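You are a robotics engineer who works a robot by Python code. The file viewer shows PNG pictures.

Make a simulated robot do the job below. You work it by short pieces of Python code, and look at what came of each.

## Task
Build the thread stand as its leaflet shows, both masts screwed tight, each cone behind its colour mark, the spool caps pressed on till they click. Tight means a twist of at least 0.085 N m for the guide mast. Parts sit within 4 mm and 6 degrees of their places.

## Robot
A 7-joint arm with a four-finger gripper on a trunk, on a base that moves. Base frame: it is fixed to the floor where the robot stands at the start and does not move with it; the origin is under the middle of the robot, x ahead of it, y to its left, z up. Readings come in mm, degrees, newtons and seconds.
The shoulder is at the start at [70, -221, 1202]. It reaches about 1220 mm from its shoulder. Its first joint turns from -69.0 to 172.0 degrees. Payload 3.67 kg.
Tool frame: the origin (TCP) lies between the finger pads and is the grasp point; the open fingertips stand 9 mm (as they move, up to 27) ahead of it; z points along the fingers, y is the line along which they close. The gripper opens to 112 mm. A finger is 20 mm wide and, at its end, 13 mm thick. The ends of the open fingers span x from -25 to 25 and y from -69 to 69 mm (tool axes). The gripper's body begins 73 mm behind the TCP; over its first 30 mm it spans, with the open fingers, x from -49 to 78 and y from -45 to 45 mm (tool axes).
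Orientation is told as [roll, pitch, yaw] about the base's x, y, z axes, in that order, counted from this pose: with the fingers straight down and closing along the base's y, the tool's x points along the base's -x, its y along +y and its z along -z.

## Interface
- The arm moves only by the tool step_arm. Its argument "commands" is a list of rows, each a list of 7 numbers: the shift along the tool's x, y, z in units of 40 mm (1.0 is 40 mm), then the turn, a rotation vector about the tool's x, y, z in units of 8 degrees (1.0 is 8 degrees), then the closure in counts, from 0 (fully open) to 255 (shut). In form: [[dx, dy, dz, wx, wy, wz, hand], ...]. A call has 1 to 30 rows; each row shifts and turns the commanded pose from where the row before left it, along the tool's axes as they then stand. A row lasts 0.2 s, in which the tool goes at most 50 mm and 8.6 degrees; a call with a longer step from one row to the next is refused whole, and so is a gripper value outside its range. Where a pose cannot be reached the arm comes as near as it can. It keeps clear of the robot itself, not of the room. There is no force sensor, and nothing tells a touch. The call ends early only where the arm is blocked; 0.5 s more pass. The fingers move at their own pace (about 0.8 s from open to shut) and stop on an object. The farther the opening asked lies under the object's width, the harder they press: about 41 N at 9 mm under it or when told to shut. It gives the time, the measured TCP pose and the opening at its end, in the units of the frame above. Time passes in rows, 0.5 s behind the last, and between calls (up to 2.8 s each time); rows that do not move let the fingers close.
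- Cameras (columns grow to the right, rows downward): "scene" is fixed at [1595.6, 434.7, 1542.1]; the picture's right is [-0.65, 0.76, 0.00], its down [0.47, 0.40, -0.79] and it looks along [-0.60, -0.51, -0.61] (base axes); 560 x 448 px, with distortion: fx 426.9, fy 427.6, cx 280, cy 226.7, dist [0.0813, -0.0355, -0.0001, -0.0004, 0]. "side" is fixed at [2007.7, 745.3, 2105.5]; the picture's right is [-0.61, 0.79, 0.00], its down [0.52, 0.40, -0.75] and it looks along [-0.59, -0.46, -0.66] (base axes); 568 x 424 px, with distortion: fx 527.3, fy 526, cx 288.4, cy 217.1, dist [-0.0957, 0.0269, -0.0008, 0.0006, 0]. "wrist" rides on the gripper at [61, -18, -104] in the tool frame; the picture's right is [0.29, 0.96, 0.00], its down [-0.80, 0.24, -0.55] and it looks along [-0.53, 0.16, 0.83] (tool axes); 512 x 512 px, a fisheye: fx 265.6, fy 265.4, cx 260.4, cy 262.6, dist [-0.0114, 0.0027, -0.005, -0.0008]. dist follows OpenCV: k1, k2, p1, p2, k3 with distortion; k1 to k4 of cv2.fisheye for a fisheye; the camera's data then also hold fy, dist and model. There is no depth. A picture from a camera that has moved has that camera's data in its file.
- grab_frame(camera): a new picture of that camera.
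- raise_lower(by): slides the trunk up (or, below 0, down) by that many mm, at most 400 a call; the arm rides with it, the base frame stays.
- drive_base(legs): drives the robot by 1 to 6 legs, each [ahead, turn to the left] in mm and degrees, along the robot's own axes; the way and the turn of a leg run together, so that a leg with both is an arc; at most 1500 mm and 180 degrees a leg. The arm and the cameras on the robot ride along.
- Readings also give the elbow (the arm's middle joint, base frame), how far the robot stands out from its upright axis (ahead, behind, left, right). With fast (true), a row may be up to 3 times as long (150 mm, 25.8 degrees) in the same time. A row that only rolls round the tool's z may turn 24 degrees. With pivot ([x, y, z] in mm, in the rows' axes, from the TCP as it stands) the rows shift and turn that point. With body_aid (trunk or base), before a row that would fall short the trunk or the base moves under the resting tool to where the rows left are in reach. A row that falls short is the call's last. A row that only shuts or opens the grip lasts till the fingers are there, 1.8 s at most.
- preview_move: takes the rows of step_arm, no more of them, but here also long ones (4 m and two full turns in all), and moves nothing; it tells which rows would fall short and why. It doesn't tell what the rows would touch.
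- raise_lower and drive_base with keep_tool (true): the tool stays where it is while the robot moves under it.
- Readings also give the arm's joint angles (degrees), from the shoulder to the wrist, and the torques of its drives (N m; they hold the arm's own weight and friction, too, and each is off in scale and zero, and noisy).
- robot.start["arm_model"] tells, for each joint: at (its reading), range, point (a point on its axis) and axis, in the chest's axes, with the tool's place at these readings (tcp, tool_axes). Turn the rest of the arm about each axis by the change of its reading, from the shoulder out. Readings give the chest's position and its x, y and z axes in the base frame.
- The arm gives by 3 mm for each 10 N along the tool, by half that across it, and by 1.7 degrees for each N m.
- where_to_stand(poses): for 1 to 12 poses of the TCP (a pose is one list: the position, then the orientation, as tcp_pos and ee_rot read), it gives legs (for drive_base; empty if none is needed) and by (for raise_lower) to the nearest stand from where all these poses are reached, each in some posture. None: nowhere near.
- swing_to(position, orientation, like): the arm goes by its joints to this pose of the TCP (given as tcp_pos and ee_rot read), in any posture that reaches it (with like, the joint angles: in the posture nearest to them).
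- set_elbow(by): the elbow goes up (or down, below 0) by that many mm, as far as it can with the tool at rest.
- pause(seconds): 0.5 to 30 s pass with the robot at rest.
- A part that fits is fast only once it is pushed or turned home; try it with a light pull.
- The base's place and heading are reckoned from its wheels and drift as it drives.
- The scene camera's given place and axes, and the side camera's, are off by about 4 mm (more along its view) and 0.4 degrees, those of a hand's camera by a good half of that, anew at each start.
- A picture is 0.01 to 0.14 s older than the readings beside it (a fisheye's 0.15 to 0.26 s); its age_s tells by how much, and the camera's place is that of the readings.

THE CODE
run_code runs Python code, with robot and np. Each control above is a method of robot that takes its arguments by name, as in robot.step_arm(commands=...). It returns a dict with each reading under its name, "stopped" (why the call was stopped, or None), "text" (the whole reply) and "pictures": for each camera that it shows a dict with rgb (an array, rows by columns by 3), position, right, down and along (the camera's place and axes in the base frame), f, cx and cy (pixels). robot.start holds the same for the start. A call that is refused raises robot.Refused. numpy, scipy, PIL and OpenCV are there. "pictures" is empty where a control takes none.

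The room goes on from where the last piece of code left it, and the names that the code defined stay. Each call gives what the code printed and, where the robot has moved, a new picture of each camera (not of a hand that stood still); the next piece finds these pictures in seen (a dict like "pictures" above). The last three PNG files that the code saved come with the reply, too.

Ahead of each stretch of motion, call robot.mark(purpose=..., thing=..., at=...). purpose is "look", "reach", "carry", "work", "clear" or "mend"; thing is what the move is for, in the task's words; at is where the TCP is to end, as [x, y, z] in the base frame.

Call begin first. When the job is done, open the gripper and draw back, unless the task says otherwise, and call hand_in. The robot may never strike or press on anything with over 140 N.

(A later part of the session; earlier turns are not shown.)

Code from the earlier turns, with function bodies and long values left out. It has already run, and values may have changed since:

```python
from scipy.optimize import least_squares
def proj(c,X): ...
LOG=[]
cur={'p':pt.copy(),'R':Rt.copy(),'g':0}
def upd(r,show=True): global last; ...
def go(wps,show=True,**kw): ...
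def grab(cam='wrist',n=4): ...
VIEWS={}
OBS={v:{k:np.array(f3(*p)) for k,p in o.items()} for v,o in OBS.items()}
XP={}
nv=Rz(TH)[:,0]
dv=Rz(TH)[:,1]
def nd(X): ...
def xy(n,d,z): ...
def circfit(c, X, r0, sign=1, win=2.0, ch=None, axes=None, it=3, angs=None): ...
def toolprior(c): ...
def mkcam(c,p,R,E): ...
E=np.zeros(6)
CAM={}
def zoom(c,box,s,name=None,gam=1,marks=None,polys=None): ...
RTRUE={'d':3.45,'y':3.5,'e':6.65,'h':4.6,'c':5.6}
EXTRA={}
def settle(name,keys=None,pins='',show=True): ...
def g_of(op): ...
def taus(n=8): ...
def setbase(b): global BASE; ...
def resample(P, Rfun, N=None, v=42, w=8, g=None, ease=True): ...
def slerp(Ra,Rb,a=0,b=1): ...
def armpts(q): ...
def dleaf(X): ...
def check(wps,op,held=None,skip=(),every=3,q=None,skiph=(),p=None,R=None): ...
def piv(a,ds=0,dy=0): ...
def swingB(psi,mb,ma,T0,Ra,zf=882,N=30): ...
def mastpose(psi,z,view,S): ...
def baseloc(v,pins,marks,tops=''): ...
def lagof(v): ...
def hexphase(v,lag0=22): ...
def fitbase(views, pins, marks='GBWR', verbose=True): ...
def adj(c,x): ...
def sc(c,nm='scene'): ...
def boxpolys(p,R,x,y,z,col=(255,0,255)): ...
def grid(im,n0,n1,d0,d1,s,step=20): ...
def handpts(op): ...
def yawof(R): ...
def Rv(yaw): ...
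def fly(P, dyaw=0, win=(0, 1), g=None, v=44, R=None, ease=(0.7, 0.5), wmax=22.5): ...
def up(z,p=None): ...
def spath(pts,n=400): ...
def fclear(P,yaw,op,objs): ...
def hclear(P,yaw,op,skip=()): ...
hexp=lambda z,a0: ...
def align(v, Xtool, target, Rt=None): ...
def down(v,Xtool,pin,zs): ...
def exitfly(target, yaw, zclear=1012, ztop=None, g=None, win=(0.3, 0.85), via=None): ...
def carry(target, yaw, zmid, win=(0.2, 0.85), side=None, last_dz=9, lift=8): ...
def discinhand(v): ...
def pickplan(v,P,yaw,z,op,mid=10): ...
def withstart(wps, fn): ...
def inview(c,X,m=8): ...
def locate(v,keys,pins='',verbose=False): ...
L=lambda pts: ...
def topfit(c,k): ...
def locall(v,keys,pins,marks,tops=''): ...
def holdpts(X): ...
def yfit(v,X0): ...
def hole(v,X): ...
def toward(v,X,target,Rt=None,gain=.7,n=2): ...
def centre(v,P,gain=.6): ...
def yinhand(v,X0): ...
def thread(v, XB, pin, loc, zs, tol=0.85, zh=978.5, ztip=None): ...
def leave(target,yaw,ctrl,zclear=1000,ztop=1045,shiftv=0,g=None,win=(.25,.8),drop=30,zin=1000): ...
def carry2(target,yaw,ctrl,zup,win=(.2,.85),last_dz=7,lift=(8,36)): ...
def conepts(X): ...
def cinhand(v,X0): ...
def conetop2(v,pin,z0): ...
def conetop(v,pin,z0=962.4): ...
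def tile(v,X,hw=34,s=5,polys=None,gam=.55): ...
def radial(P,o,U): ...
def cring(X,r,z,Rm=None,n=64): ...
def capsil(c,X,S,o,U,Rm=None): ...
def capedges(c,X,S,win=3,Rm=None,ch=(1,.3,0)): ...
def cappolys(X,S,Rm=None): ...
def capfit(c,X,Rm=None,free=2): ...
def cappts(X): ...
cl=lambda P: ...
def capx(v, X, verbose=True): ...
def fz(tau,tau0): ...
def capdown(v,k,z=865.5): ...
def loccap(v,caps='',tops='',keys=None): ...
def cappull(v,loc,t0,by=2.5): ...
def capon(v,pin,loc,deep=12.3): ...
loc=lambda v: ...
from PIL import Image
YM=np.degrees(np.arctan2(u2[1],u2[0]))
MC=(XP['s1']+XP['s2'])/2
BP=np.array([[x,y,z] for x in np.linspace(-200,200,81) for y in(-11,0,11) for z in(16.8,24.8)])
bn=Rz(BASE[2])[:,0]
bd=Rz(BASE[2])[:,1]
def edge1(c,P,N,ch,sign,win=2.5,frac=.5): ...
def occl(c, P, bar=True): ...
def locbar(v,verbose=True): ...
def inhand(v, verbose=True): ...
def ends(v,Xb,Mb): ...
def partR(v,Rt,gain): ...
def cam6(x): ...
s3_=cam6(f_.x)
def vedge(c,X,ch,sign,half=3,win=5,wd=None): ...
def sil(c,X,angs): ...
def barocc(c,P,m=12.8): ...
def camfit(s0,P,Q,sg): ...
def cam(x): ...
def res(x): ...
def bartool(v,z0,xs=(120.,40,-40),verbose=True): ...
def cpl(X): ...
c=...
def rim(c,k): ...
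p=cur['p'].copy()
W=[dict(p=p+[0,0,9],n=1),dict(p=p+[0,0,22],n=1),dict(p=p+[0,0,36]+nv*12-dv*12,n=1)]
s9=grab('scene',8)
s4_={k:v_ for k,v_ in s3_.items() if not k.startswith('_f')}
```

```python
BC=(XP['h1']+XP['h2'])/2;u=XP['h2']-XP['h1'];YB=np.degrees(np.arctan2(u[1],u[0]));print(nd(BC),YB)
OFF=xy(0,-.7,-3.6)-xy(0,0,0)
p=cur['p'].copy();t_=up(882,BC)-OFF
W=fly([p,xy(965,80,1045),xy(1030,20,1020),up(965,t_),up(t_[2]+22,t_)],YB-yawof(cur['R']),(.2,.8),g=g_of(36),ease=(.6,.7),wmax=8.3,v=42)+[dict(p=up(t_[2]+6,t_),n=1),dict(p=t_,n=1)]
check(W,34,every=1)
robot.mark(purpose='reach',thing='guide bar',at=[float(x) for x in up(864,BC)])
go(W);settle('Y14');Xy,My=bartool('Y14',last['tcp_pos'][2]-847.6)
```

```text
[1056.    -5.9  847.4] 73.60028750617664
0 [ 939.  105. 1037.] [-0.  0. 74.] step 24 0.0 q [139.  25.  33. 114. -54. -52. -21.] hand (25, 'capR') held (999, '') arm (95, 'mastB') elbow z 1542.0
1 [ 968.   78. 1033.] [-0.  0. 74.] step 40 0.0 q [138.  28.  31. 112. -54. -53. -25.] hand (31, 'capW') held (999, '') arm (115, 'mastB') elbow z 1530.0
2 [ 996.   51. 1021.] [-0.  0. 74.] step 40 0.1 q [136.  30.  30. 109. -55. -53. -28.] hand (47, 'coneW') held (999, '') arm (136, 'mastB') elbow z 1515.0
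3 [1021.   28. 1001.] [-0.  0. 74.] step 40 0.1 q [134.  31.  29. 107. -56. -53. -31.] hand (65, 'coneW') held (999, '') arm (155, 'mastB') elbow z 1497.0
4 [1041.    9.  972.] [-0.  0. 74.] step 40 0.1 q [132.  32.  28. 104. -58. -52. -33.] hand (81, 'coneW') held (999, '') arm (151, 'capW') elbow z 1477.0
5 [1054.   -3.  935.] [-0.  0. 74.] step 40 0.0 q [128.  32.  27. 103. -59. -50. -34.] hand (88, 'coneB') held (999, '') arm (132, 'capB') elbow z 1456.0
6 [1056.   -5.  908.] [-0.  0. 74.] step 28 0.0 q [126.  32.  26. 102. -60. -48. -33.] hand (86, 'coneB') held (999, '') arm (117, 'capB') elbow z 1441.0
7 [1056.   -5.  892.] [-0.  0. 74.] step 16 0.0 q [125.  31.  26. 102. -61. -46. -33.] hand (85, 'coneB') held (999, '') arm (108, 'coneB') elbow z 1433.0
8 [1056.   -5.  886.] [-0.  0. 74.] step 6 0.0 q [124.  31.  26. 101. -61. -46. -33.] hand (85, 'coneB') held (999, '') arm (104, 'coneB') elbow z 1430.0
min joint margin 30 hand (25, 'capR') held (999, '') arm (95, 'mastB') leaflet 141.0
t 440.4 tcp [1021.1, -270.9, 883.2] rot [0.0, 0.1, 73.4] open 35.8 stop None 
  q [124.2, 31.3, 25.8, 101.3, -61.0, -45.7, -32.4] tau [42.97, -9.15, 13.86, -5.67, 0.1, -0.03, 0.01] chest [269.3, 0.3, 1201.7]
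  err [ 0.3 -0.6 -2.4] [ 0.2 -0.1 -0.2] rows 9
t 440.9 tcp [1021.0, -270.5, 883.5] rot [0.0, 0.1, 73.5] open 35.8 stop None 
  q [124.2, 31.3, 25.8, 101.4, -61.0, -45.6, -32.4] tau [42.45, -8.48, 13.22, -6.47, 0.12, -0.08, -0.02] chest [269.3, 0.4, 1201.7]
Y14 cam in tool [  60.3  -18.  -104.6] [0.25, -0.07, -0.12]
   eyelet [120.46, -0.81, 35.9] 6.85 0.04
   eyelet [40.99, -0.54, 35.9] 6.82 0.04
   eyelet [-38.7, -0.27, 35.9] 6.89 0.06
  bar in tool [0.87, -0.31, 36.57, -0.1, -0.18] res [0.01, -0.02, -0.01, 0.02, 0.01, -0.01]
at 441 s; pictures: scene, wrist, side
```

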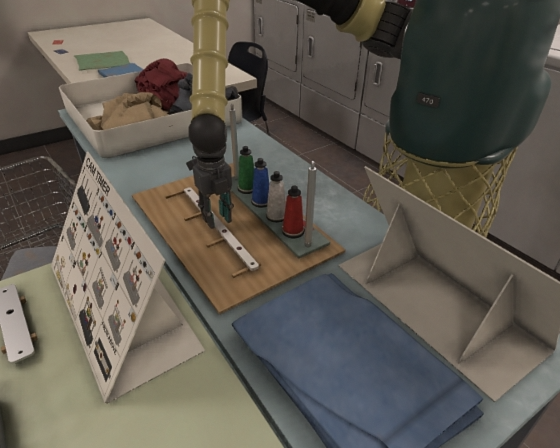

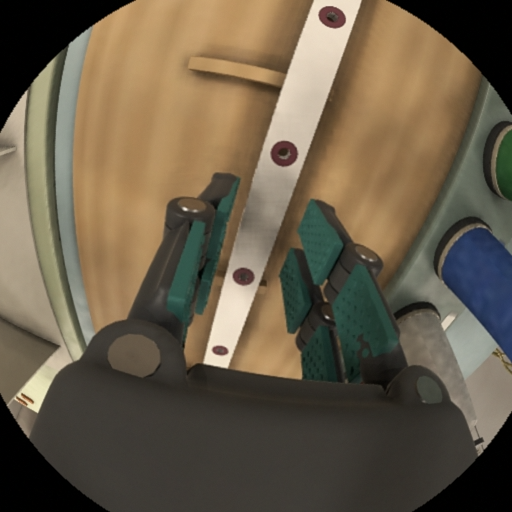

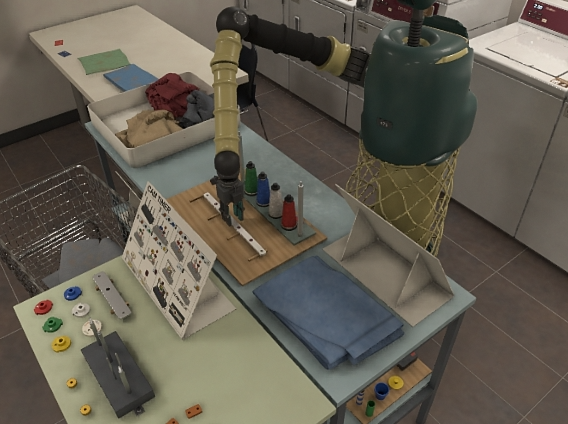

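```python
p=cur['p'].copy();sh=cur['R']@np.array([.5,-.15,0]);sh[2]=0
go([dict(p=p+sh-[0,0,12.5],n=1),dict(p=p+sh-[0,0,19.6],n=1),dict(n=1)],show=False)
robot.mark(purpose='carry',thing='guide bar',at=[float(x) for x in up(1065.5+24.5,MC)])
go([dict(g=g_of(14))])
assert 20<last['opening']<23.5
OFF=xy(-2,-1.2,-3.7)-xy(0,0,0)
W=carry2(up(1111.5,MC),YM+.1,[xy(1032,-3,1090),xy(985,4,1150),xy(925,12,1140)],960,lift=(8,34),last_dz=8)
check(W,20,BP,every=0)
go(W);settle('Y15');c=locbar('Y15');Xb,Mb=inhand('Y15');ends('Y15',Xb,Mb);
```

```text
t 442.5 tcp [1021.4, -270.7, 865.2] rot [0.0, 0.0, 73.5] open 21.7 stop None 
  q [122.4, 31.1, 25.7, 100.8, -62.1, -44.4, -31.7] tau [42.43, -9.95, 13.05, -4.71, 0.41, -0.12, 0.05] chest [267.8, -0.1, 1202.9]
  err [ 0.6  0.2 -0.8] [ 0.3 -0.1 -0.1] rows 1
min joint margin 19 hand (83, 'coneB') held (5, 'mastB') arm (98, 'coneB') leaflet 235.0
t 445.7 tcp [881.8, -217.1, 1111.7] rot [-0.1, 0.4, 74.0] open 21.7 stop None 
  q [150.6, 35.6, 29.1, 120.6, -53.1, -59.1, -25.7] tau [29.21, -13.26, 14.02, -9.57, 0.09, 0.02, -0.13] chest [267.7, -0.9, 1200.4]
  err [-0.2 -2.4 -3.5] [-0.1 -0.1  0. ] rows 11
t 446.2 tcp [882.1, -217.1, 1111.5] rot [-0.1, 0.4, 74.0] open 21.7 stop None 
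  q [150.6, 35.5, 29.1, 120.6, -53.1, -59.1, -25.7] tau [30.32, -13.16, 13.8, -9.24, 0.09, -0.25, 0.07] chest [267.8, -0.8, 1200.4]
Y15 cam in tool [  60.7  -17.5 -103.8] [0.11, -0.04, -0.06]
Y15 true [ 908.4   12.4 1111. ] [-0.13, 0.41, 74.02] dpose [0.57, 0.88, -0.32, 0.03, 0.01, 0.0] sd [0.24, 0.29, 0.68, 0.08, 0.07, 0.07] true-cmd [ 0.8 -1.3 -4.2] 
   {'capG': (18.0, 0.03, 0.28), 'capB': (19.0, -0.06, 0.12), 'far': (39.0, 0.06, 0.11), 'end': (7.0, 0.09, 0.13)}
   eyelet [120.14, -0.43, 16.5] 6.89 0.05
   eyelet [40.84, -0.33, 16.5] 6.83 0.04
   eyelet [-38.71, -0.26, 16.5] 6.86 0.07
  bar in tool [0.7, -0.17, 17.24, -0.13, -0.04] res [0.03, -0.05, -0.01, 0.01, -0.0, 0.05]
  hole s1 off n,d [3.61, -1.02] bottom z 1086.92
  hole s2 off n,d [2.37, -0.99] bottom z 1085.1
at 446 s; pictures: scene, wrist, side
```

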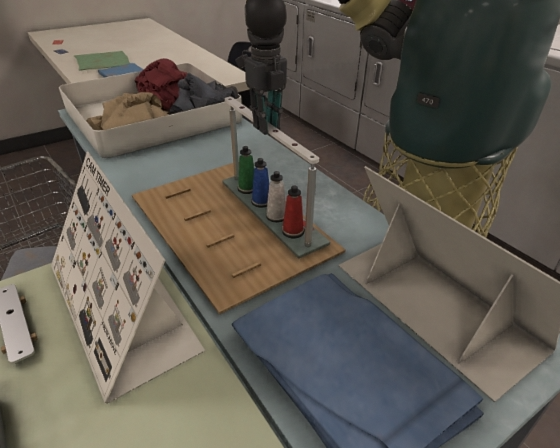

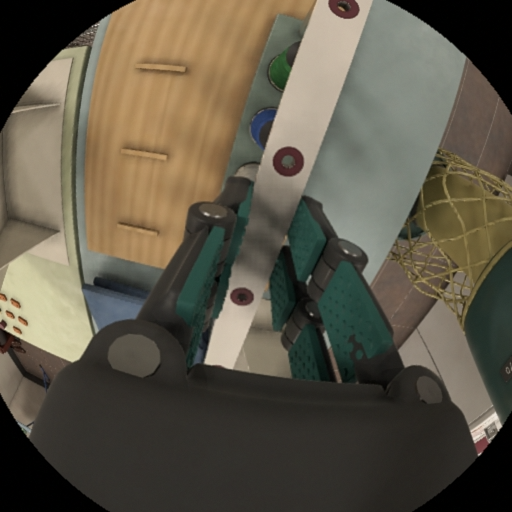

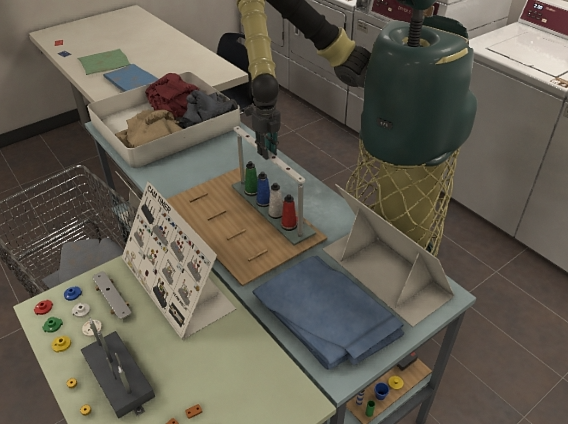

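```python
XC=Xb+Mb@[0,0,7.8];RT=Rv(YM)@Mb.T;MC2=MC+nv*.3+dv*.4
go([toward('Y15',XC,up(1084.0,MC2),partR('Y15',RT,.5),gain=.65)],show=False)
settle('Y16');c=locbar('Y16');ends('Y16',Xb,Mb);
```

```text
t 447.6 tcp [882.0, -213.8, 1110.0] rot [-0.1, 0.4, 74.0] open 21.7 stop None 
  q [150.5, 35.3, 29.1, 120.8, -53.2, -58.7, -25.4] tau [30.98, -13.8, 13.59, -8.94, -0.05, 0.03, -0.05] chest [267.7, -0.8, 1200.4]
Y16 cam in tool [  61.3  -17.4 -103.1] [0.04, -0.01, -0.21]
Y16 true [ 906.7   14.5 1109.2] [-0.13, 0.39, 74.04] dpose [-0.25, 0.21, -0.39, 0.02, 0.03, -0.05] sd [0.24, 0.26, 0.67, 0.08, 0.07, 0.08] true-cmd [ 0.8 -0.2 -4. ] 
   {'capG': (20.0, 0.13, 0.42), 'capB': (21.0, -0.14, 0.12), 'far': (40.0, 0.07, 0.11), 'end': (7.0, 0.0, 0.08)}
  hole s1 off n,d [2.01, 1.02] bottom z 1084.97
  hole s2 off n,d [0.65, 1.05] bottom z 1083.29
at 448 s; pictures: scene, wrist, side
```

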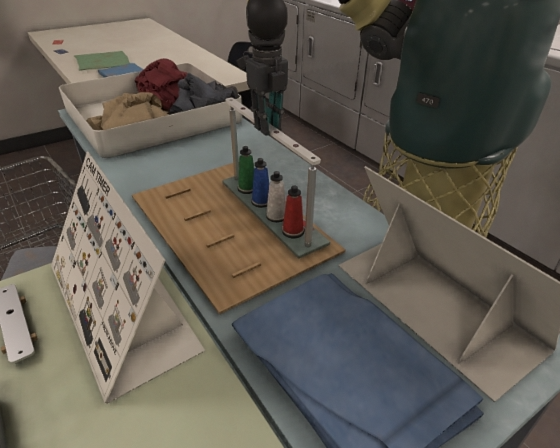

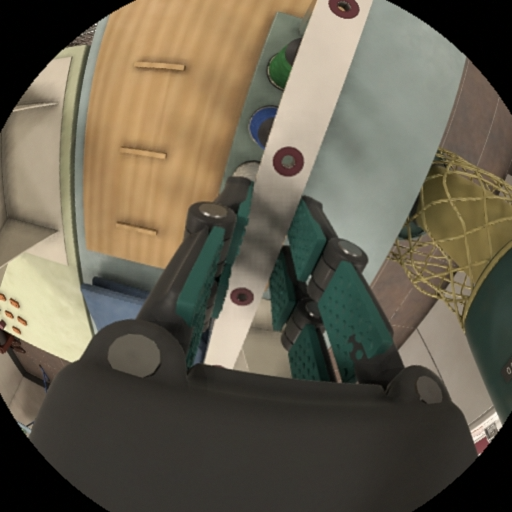

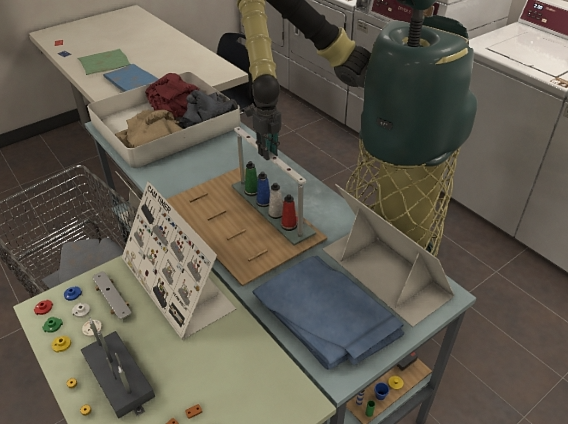

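```python
go([toward('Y16',XC,up(1083.2,MC2),partR('Y16',RT,.55),gain=.6,n=1)],show=False)
settle('Y17');c=locbar('Y17');ends('Y17',Xb,Mb);
```

```text
t 448.8 tcp [880.0, -215.2, 1109.9] rot [0.3, 0.1, 73.5] open 21.7 stop None 
  q [150.4, 35.6, 29.0, 120.8, -52.8, -58.8, -25.2] tau [29.99, -13.76, 13.41, -10.52, 0.14, -0.04, 0.03] chest [267.8, -0.7, 1200.4]
Y17 cam in tool [  59.1  -18.3 -103.1] [0.16, 0.01, -0.11]
Y17 true [ 905.8   13.7 1108.3] [0.3, 0.15, 73.54] dpose [-0.09, 0.27, -1.04, 0.03, 0.04, -0.01] sd [0.24, 0.26, 0.72, 0.08, 0.07, 0.07] true-cmd [ 0.5 -0.5 -4. ] 
   {'capG': (24.0, 0.03, 0.3), 'capB': (24.0, -0.09, 0.13), 'far': (40.0, 0.1, 0.12), 'end': (7.0, 0.09, 0.05)}
  hole s1 off n,d [-0.75, 0.43] bottom z 1083.33
  hole s2 off n,d [1.11, 0.37] bottom z 1083.22
at 449 s; pictures: scene, wrist, side
```

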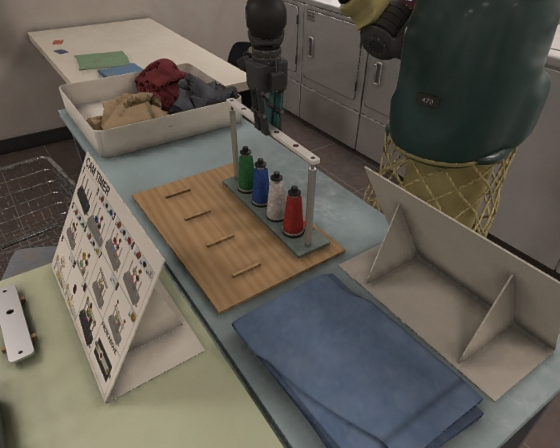

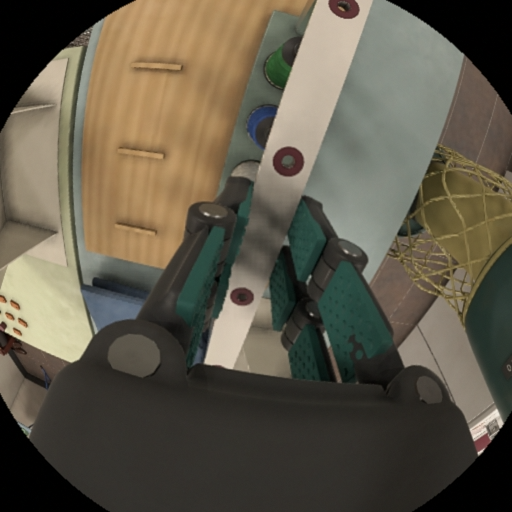

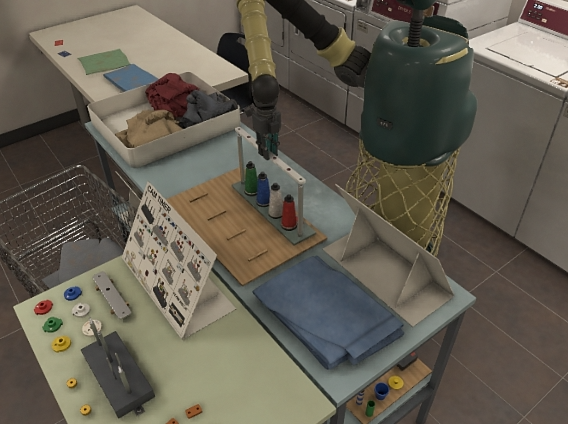

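```python
tb0=np.mean([L_['joint torques'] for L_ in LOG[-5:]],0)
p=cur['p'].copy();go([dict(p=p-[0,0,d]+nv*.3,n=1) for d in(2,4.5,8)],show=False)
settle('Y18');c=locbar('Y18',False);Xb2,Mb2=inhand('Y18',False);h=ends('Y18',Xb2,Mb2);F=fz(last['joint torques'],tb0);print('F',F)
if abs(h[0][2]-h[1][2])<2.2 and max(h[0][2],h[1][2])<1077.3 and F<3:
    dz=(h[0][2]+h[1][2])/2-1065.4
    p=cur['p'].copy();go([dict(p=p-[0,0,d],n=1) for d in(dz*.45,dz*.8,dz+1.2)],show=False)
    settle('Y19');c=locbar('Y19',False);Xb2,Mb2=inhand('Y19',False);ends('Y19',Xb2,Mb2);print('F',fz(last['joint torques'],tb0),Xb2)
```

```text
t 450.8 tcp [880.1, -214.6, 1101.1] rot [0.0, -0.3, 73.6] open 21.7 stop None 
  q [150.2, 35.6, 28.6, 121.3, -53.5, -57.6, -24.9] tau [30.52, -13.28, 14.31, -8.36, 0.05, -0.18, -0.03] chest [267.7, -0.8, 1200.4]
Y18 cam in tool [  61.4  -17.7 -102.7] [0.15, 0.18, -0.13]
  hole s1 off n,d [-1.33, 0.13] bottom z 1073.82
  hole s2 off n,d [-0.27, 0.09] bottom z 1076.16
F -0.5465228498004668
at 451 s; pictures: scene, wrist, side
```

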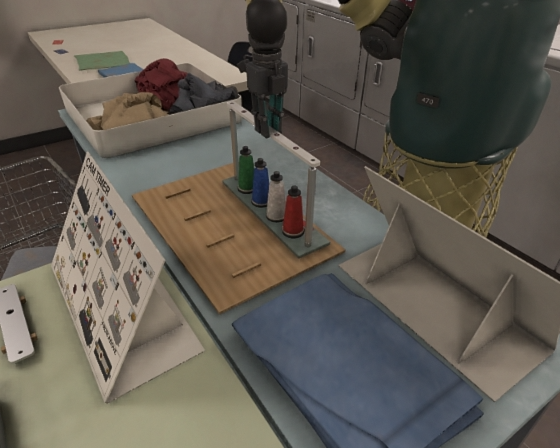

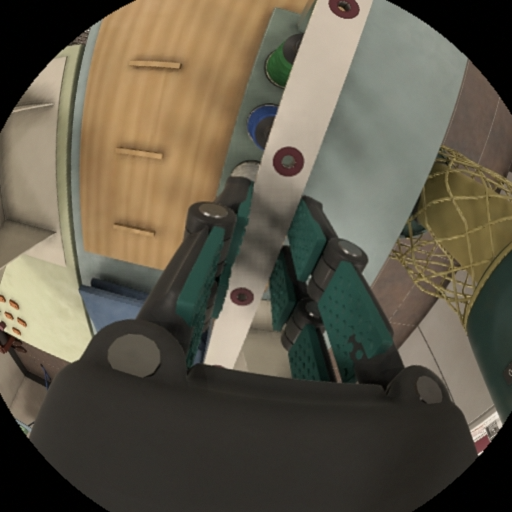

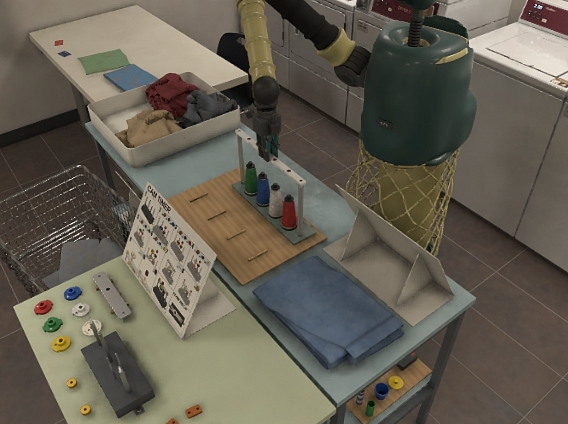

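```python
dz=(h[0][2]+h[1][2])/2-1065.4
p=cur['p'].copy();go([dict(p=p-[0,0,d]+nv*.7,n=1) for d in(dz*.45,dz*.8,dz+1.5)],show=False)
settle('Y19');c=locbar('Y19');Xb2,Mb2=inhand('Y19',False);ends('Y19',Xb2,Mb2);print('F',fz(last['joint torques'],tb0),Xb2)
sA=grab('scene',4)
```

```text
t 452.2 tcp [880.2, -214.5, 1090.4] rot [0.0, 0.1, 73.6] open 21.7 stop None 
  q [149.4, 35.0, 28.1, 121.4, -54.2, -56.6, -24.5] tau [30.56, -13.09, 13.99, -9.01, -0.02, -0.13, 0.15] chest [267.7, -0.7, 1200.4]
Y19 cam in tool [  59.9  -19.  -104.1] [-0.02, 0.12, -0.17]
Y19 true [ 906.    14.  1090.2] [0.02, 0.09, 73.66] dpose [-0.16, 0.17, -0.25, 0.0, 0.01, -0.04] sd [0.21, 0.23, 0.59, 0.07, 0.06, 0.07] true-cmd [-0.3 -0.2 -3. ] 
   {'capG': (22.0, 0.09, 0.31), 'capB': (21.0, -0.11, 0.15), 'far': (39.0, 0.02, 0.11), 'end': (7.0, -0.1, 0.08)}
  hole s1 off n,d [-0.2, 0.74] bottom z 1065.13
  hole s2 off n,d [1.19, 0.7] bottom z 1065.21
F -0.6803322699642466 [ 0.7 -0.2 17.2]
scene frame std 0.6031059 pos [array([1595.6,  434.7, 1542.1]), array([1595.6,  434.7, 1542.1])]
at 452 s; pictures: scene, wrist, side
```

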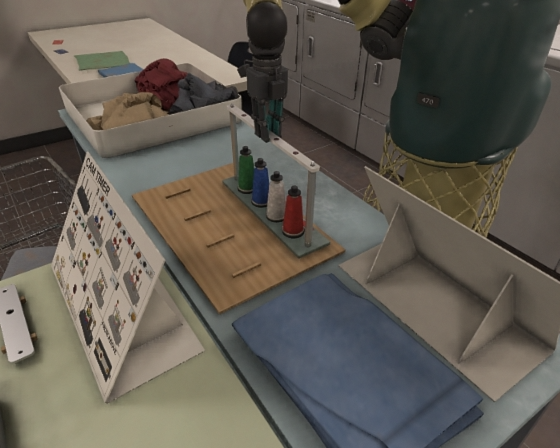

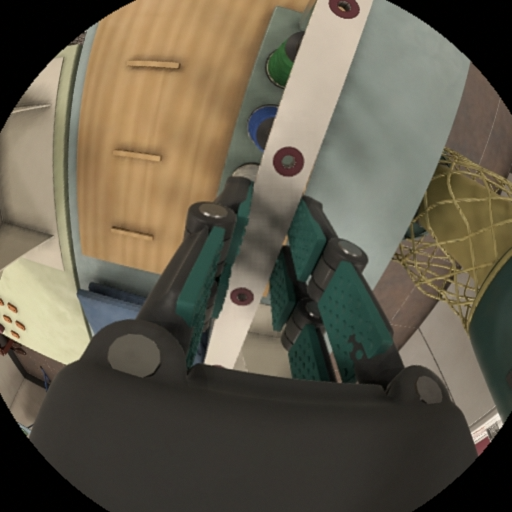

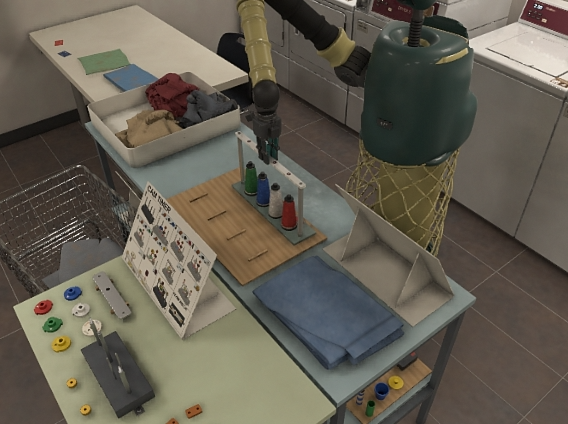

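```python
robot.mark(purpose='work',thing='guide bar',at=[float(x) for x in up(1090,MC)])
pn=cur['p'].copy();go([dict(p=pn-[0,0,d],n=1) for d in(4,8,11.5)],show=False)
settle('Y20');c=locbar('Y20');Xb2,Mb2=inhand('Y20',False);ends('Y20',Xb2,Mb2);print('F',fz(last['joint torques'],tb0),Xb2)
sB=grab('scene',4)
def withrgb(r): d={k:v_ for k,v_ in s3_.items() if not k.startswith('_f')};d['rgb']=r['rgb'];return d
def barz(cc):
    out=[]
    for t in(np.arange(-170,-90,2.),np.arange(60,170,2.)):
        P=up(1073.3,MC)-bn*11+t[:,None]*bd;e,g=edge1(cc,P,np.tile([0,0,1.],(len(t),1)),(1,1,1),-1,6,.3);out.append(np.median(e))
    return np.round(out,2)
print('bar top edge: first time',barz(s3_),'touch',barz(withrgb(sA)),'pressed',barz(withrgb(sB)))
```

```text
t 453.5 tcp [880.1, -214.3, 1090.2] rot [-0.2, 0.1, 73.5] open 21.7 stop None 
  q [148.9, 35.2, 28.4, 121.4, -54.8, -56.5, -24.1] tau [17.04, -12.82, 6.57, -1.45, 0.45, 0.44, -0.1] chest [266.5, -0.5, 1203.2]
Y20 cam in tool [  60.9  -19.1 -103.9] [0.07, 0.11, -0.16]
Y20 true [ 905.9   14.2 1089.8] [-0.2, 0.12, 73.62] dpose [0.04, 0.66, -0.3, 0.02, 0.0, 0.02] sd [0.2, 0.24, 0.59, 0.08, 0.06, 0.07] true-cmd [-0.4 -0.   8.2] 
   {'capG': (22.0, 0.0, 0.3), 'capB': (21.0, -0.03, 0.14), 'far': (39.0, 0.02, 0.16), 'end': (7.0, 0.07, 0.07)}
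  hole s1 off n,d [-0.37, 0.88] bottom z 1065.19
  hole s2 off n,d [1.47, 0.82] bottom z 1064.5
F 24.462172473549224 [ 0.7 -0.2 17.2]
scene frame std 0.6022409 pos [array([1595.6,  434.7, 1542.1]), array([1595.6,  434.7, 1542.1])]
bar top edge: first time [0.5 0.2] touch [0.5 0.3] pressed [0.5 0.1]
at 454 s; pictures: scene, wrist, side
```

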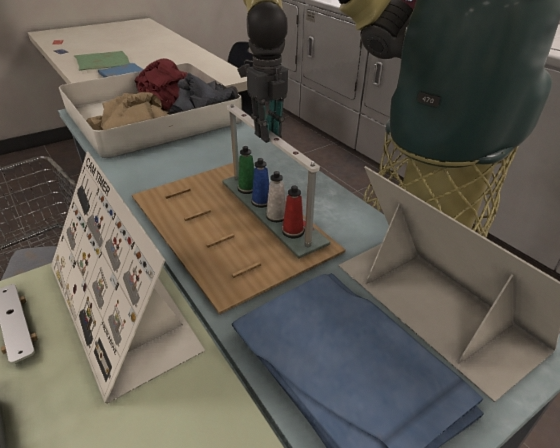

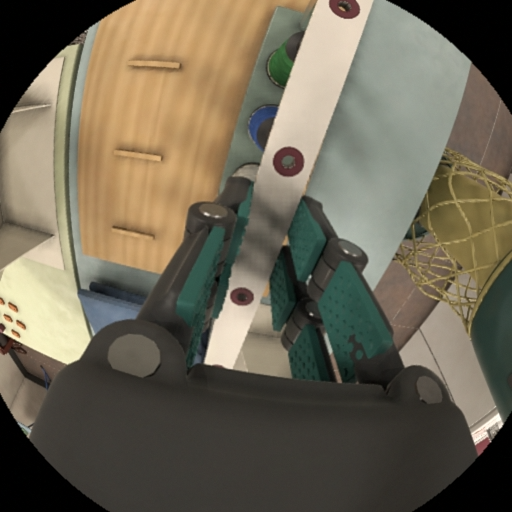

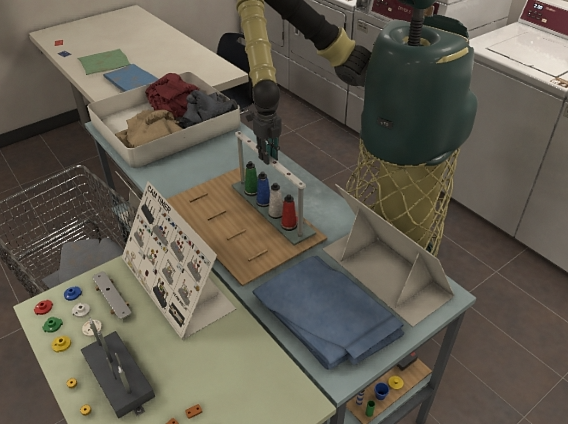

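```python
p1=pn-[0,0,.8];F_=xy(975,-35,1205);a=p1+[0,0,46]
Wc=[dict(p=p1+[0,0,17],n=1),dict(p=a,n=1)]+[dict(p=np.r_[a[:2]+(F_[:2]-a[:2])*s_**1.4,a[2]+(F_[2]-a[2])*s_**.85],n=1,g=0.) for s_ in(.36,.68,.9,1.)]
check(Wc,60,every=1)
robot.mark(purpose='clear',thing='guide bar',at=[float(x) for x in F_+OFF])
go([dict(p=pn-[0,0,5],n=1),dict(p=p1,n=1),dict(g=g_of(38))]+Wc)
settle('Z3');v='Z3';c5=mkcam(VIEWS[v],*toolprior(VIEWS[v]),E);CAM[v]=c5;OBS[v]={}
for k in 'GBWR':
    X0=up(964.3,XP['p'+k]);X,e=capfit(c5,X0,free=2);OBS[v]['k'+k]=proj(c5,X)[0];XP['k'+k]=X0;print(k,'shift n,d',nd(X-X0)[:2].round(2).tolist(),round(e,2))
for x_ in(-120,-40,40,120):
    X0=up(1073.3,MC)+bd*x_;X,r,e=circfit(c5,X0,RTRUE['e'],1,3,None,it=3);print('eyelet',x_,nd(X-X0)[:2].round(1).tolist())
p0,R0_=toolprior(VIEWS[v]);f=least_squares(res,np.zeros(7));print('R cap vs others (hand camera)',f.x[6].round(2),'res px',(f.fun[6:]*.1).round(2))
sF=withrgb(grab('scene',8))
for k in 'GBWR':
    X0=up(963.7,XP['p'+k]);X,e=capfit(sF,X0,free=2);dq=proj(sF,X)[0]-proj(sF,X0)[0];vz=proj(sF,X0+[0,0,1])[0]-proj(sF,X0)[0];print(k,'height (scene)',round(float(dq@vz/(vz@vz)),1))
print('bar',barz(sF));zoom(sF,(200,80,350,270),6,'s.png',gam=.85);
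```

```text
0 [ 906.   14. 1109.] [ 0.  0. 74.] step 28 0.0 q [150.  36.  29. 121. -53. -59. -25.] hand (103, 'capB') held (999, '') arm (206, 'mastB') elbow z 1563.0
1 [ 906.   14. 1138.] [ 0.  0. 74.] step 29 0.0 q [152.  36.  30. 120. -51. -62. -26.] hand (132, 'capW') held (999, '') arm (228, 'mastB') elbow z 1569.0
2 [ 923.    2. 1166.] [ 0.  0. 74.] step 34 0.0 q [153.  37.  31. 117. -50. -65. -29.] hand (151, 'mastA') held (999, '') arm (247, 'mastA') elbow z 1569.0
3 [ 946.  -14. 1186.] [ 0.  0. 74.] step 35 0.0 q [153.  38.  30. 113. -49. -68. -33.] hand (146, 'mastA') held (999, '') arm (258, 'mastA') elbow z 1565.0
4 [ 966.  -28. 1199.] [ 0.  0. 74.] step 27 0.0 q [153.  39.  30. 110. -49. -70. -35.] hand (143, 'mastA') held (999, '') arm (266, 'mastA') elbow z 1561.0
5 [ 975.  -35. 1205.] [ 0.  0. 74.] step 13 0.0 q [153.  39.  30. 109. -49. -71. -37.] hand (143, 'mastA') held (999, '') arm (270, 'mastA') elbow z 1559.0
min joint margin 17 hand (103, 'capB') held (999, '') arm (206, 'mastB') leaflet 233.0
t 456.1 tcp [935.1, -279.6, 1203.1] rot [0.1, -0.1, 73.5] open 112.0 stop None 
  q [153.5, 39.4, 29.8, 109.2, -49.0, -70.9, -36.4] tau [31.22, -16.25, 15.67, -10.74, 0.18, -0.03, 0.0] chest [267.7, -0.8, 1201.2]
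  err [ 0.2 -0.8 -1.9] [ 0.1 -0.1 -0.3] rows 9
t 456.6 tcp [934.9, -279.8, 1203.0] rot [0.0, -0.1, 73.5] open 112.0 stop None 
  q [153.5, 39.4, 29.8, 109.2, -49.1, -70.9, -36.3] tau [30.3, -18.32, 14.63, -11.45, 0.13, -0.08, 0.12] chest [267.6, -0.9, 1201.2]
Z3 cam in tool [  59.9  -18.4 -101.2] [0.12, 0.07, -0.25]
G shift n,d [0.43, -0.08] 0.12
B shift n,d [0.53, -0.07] 0.12
W shift n,d [0.63, -0.24] 0.15
R shift n,d [0.72, -0.63] 0.18
eyelet -120 [0.1, 0.6]
eyelet -40 [0.6, 0.4]
eyelet 40 [1.0, 0.2]
eyelet 120 [1.3, 0.1]
R cap vs others (hand camera) -0.49 res px [-0.  0.  0. -0.  0.  0. -0.  0.]
scene frame std 0.6914096 pos [array([1595.6,  434.7, 1542.1]), array([1595.6,  434.7, 1542.1])]
G height (scene) 1.0
B height (scene) 1.0
W height (scene) 0.8
R height (scene) 1.2
bar [0.6 0.1]
at 457 s; pictures: scene, wrist, side, s.png
```

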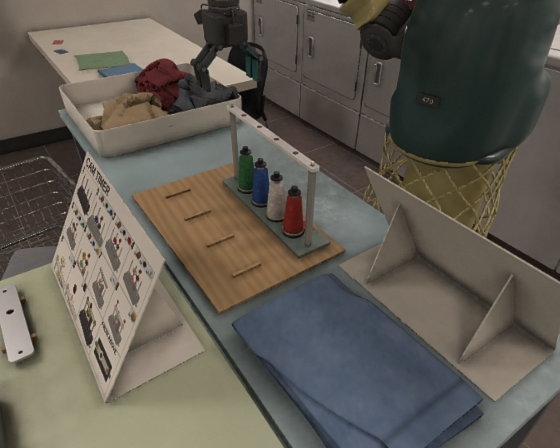

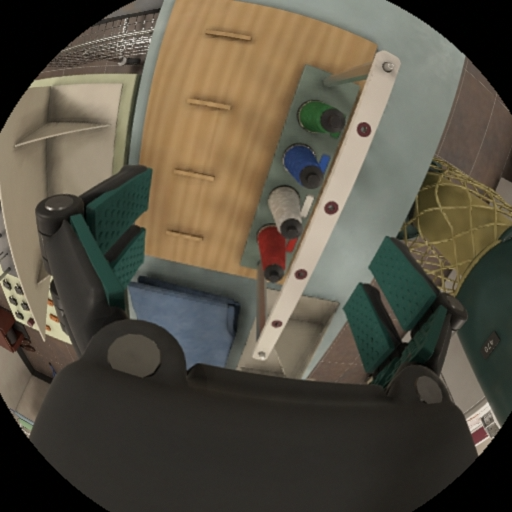

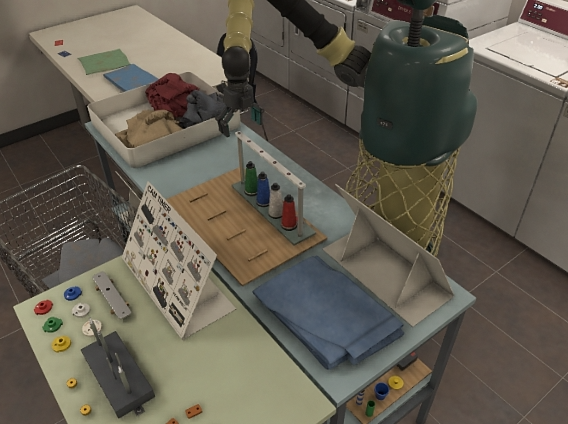

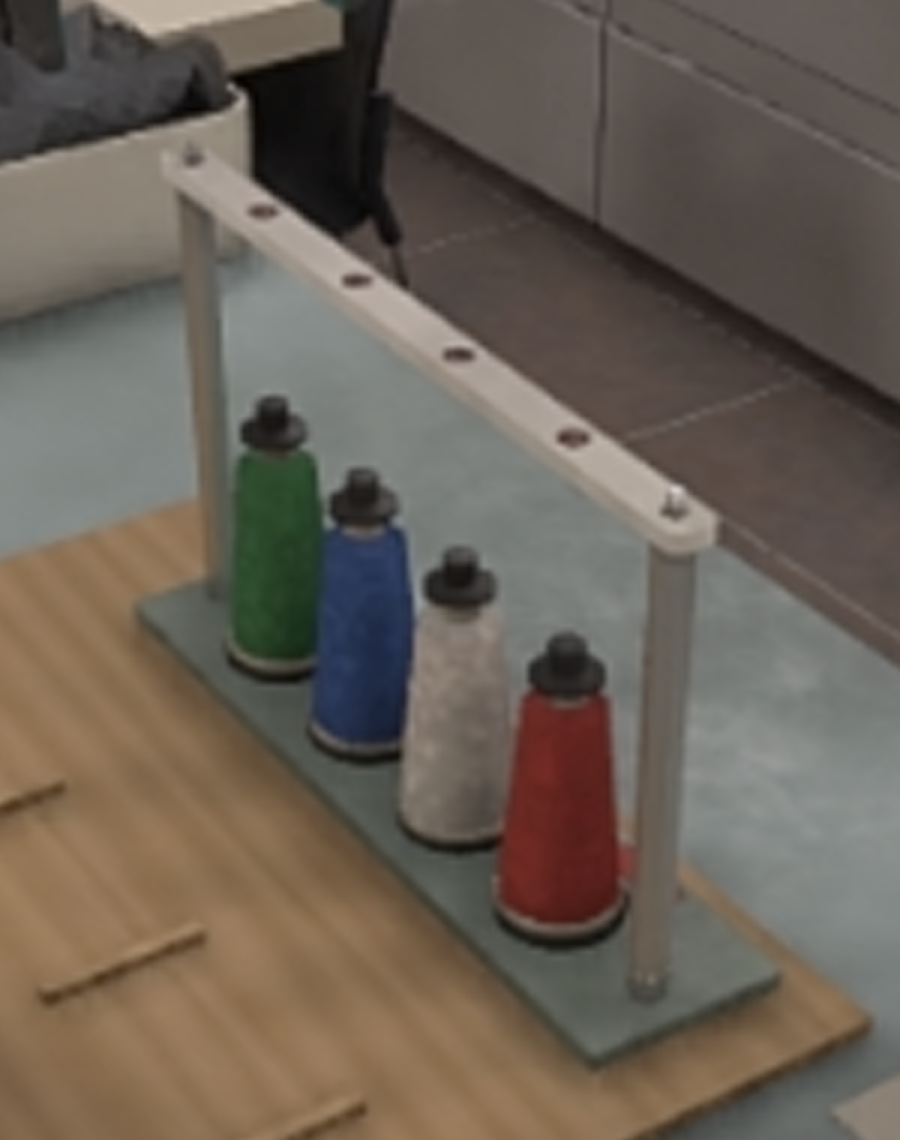

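Request:
hand_in()

```text
Handed in.
```

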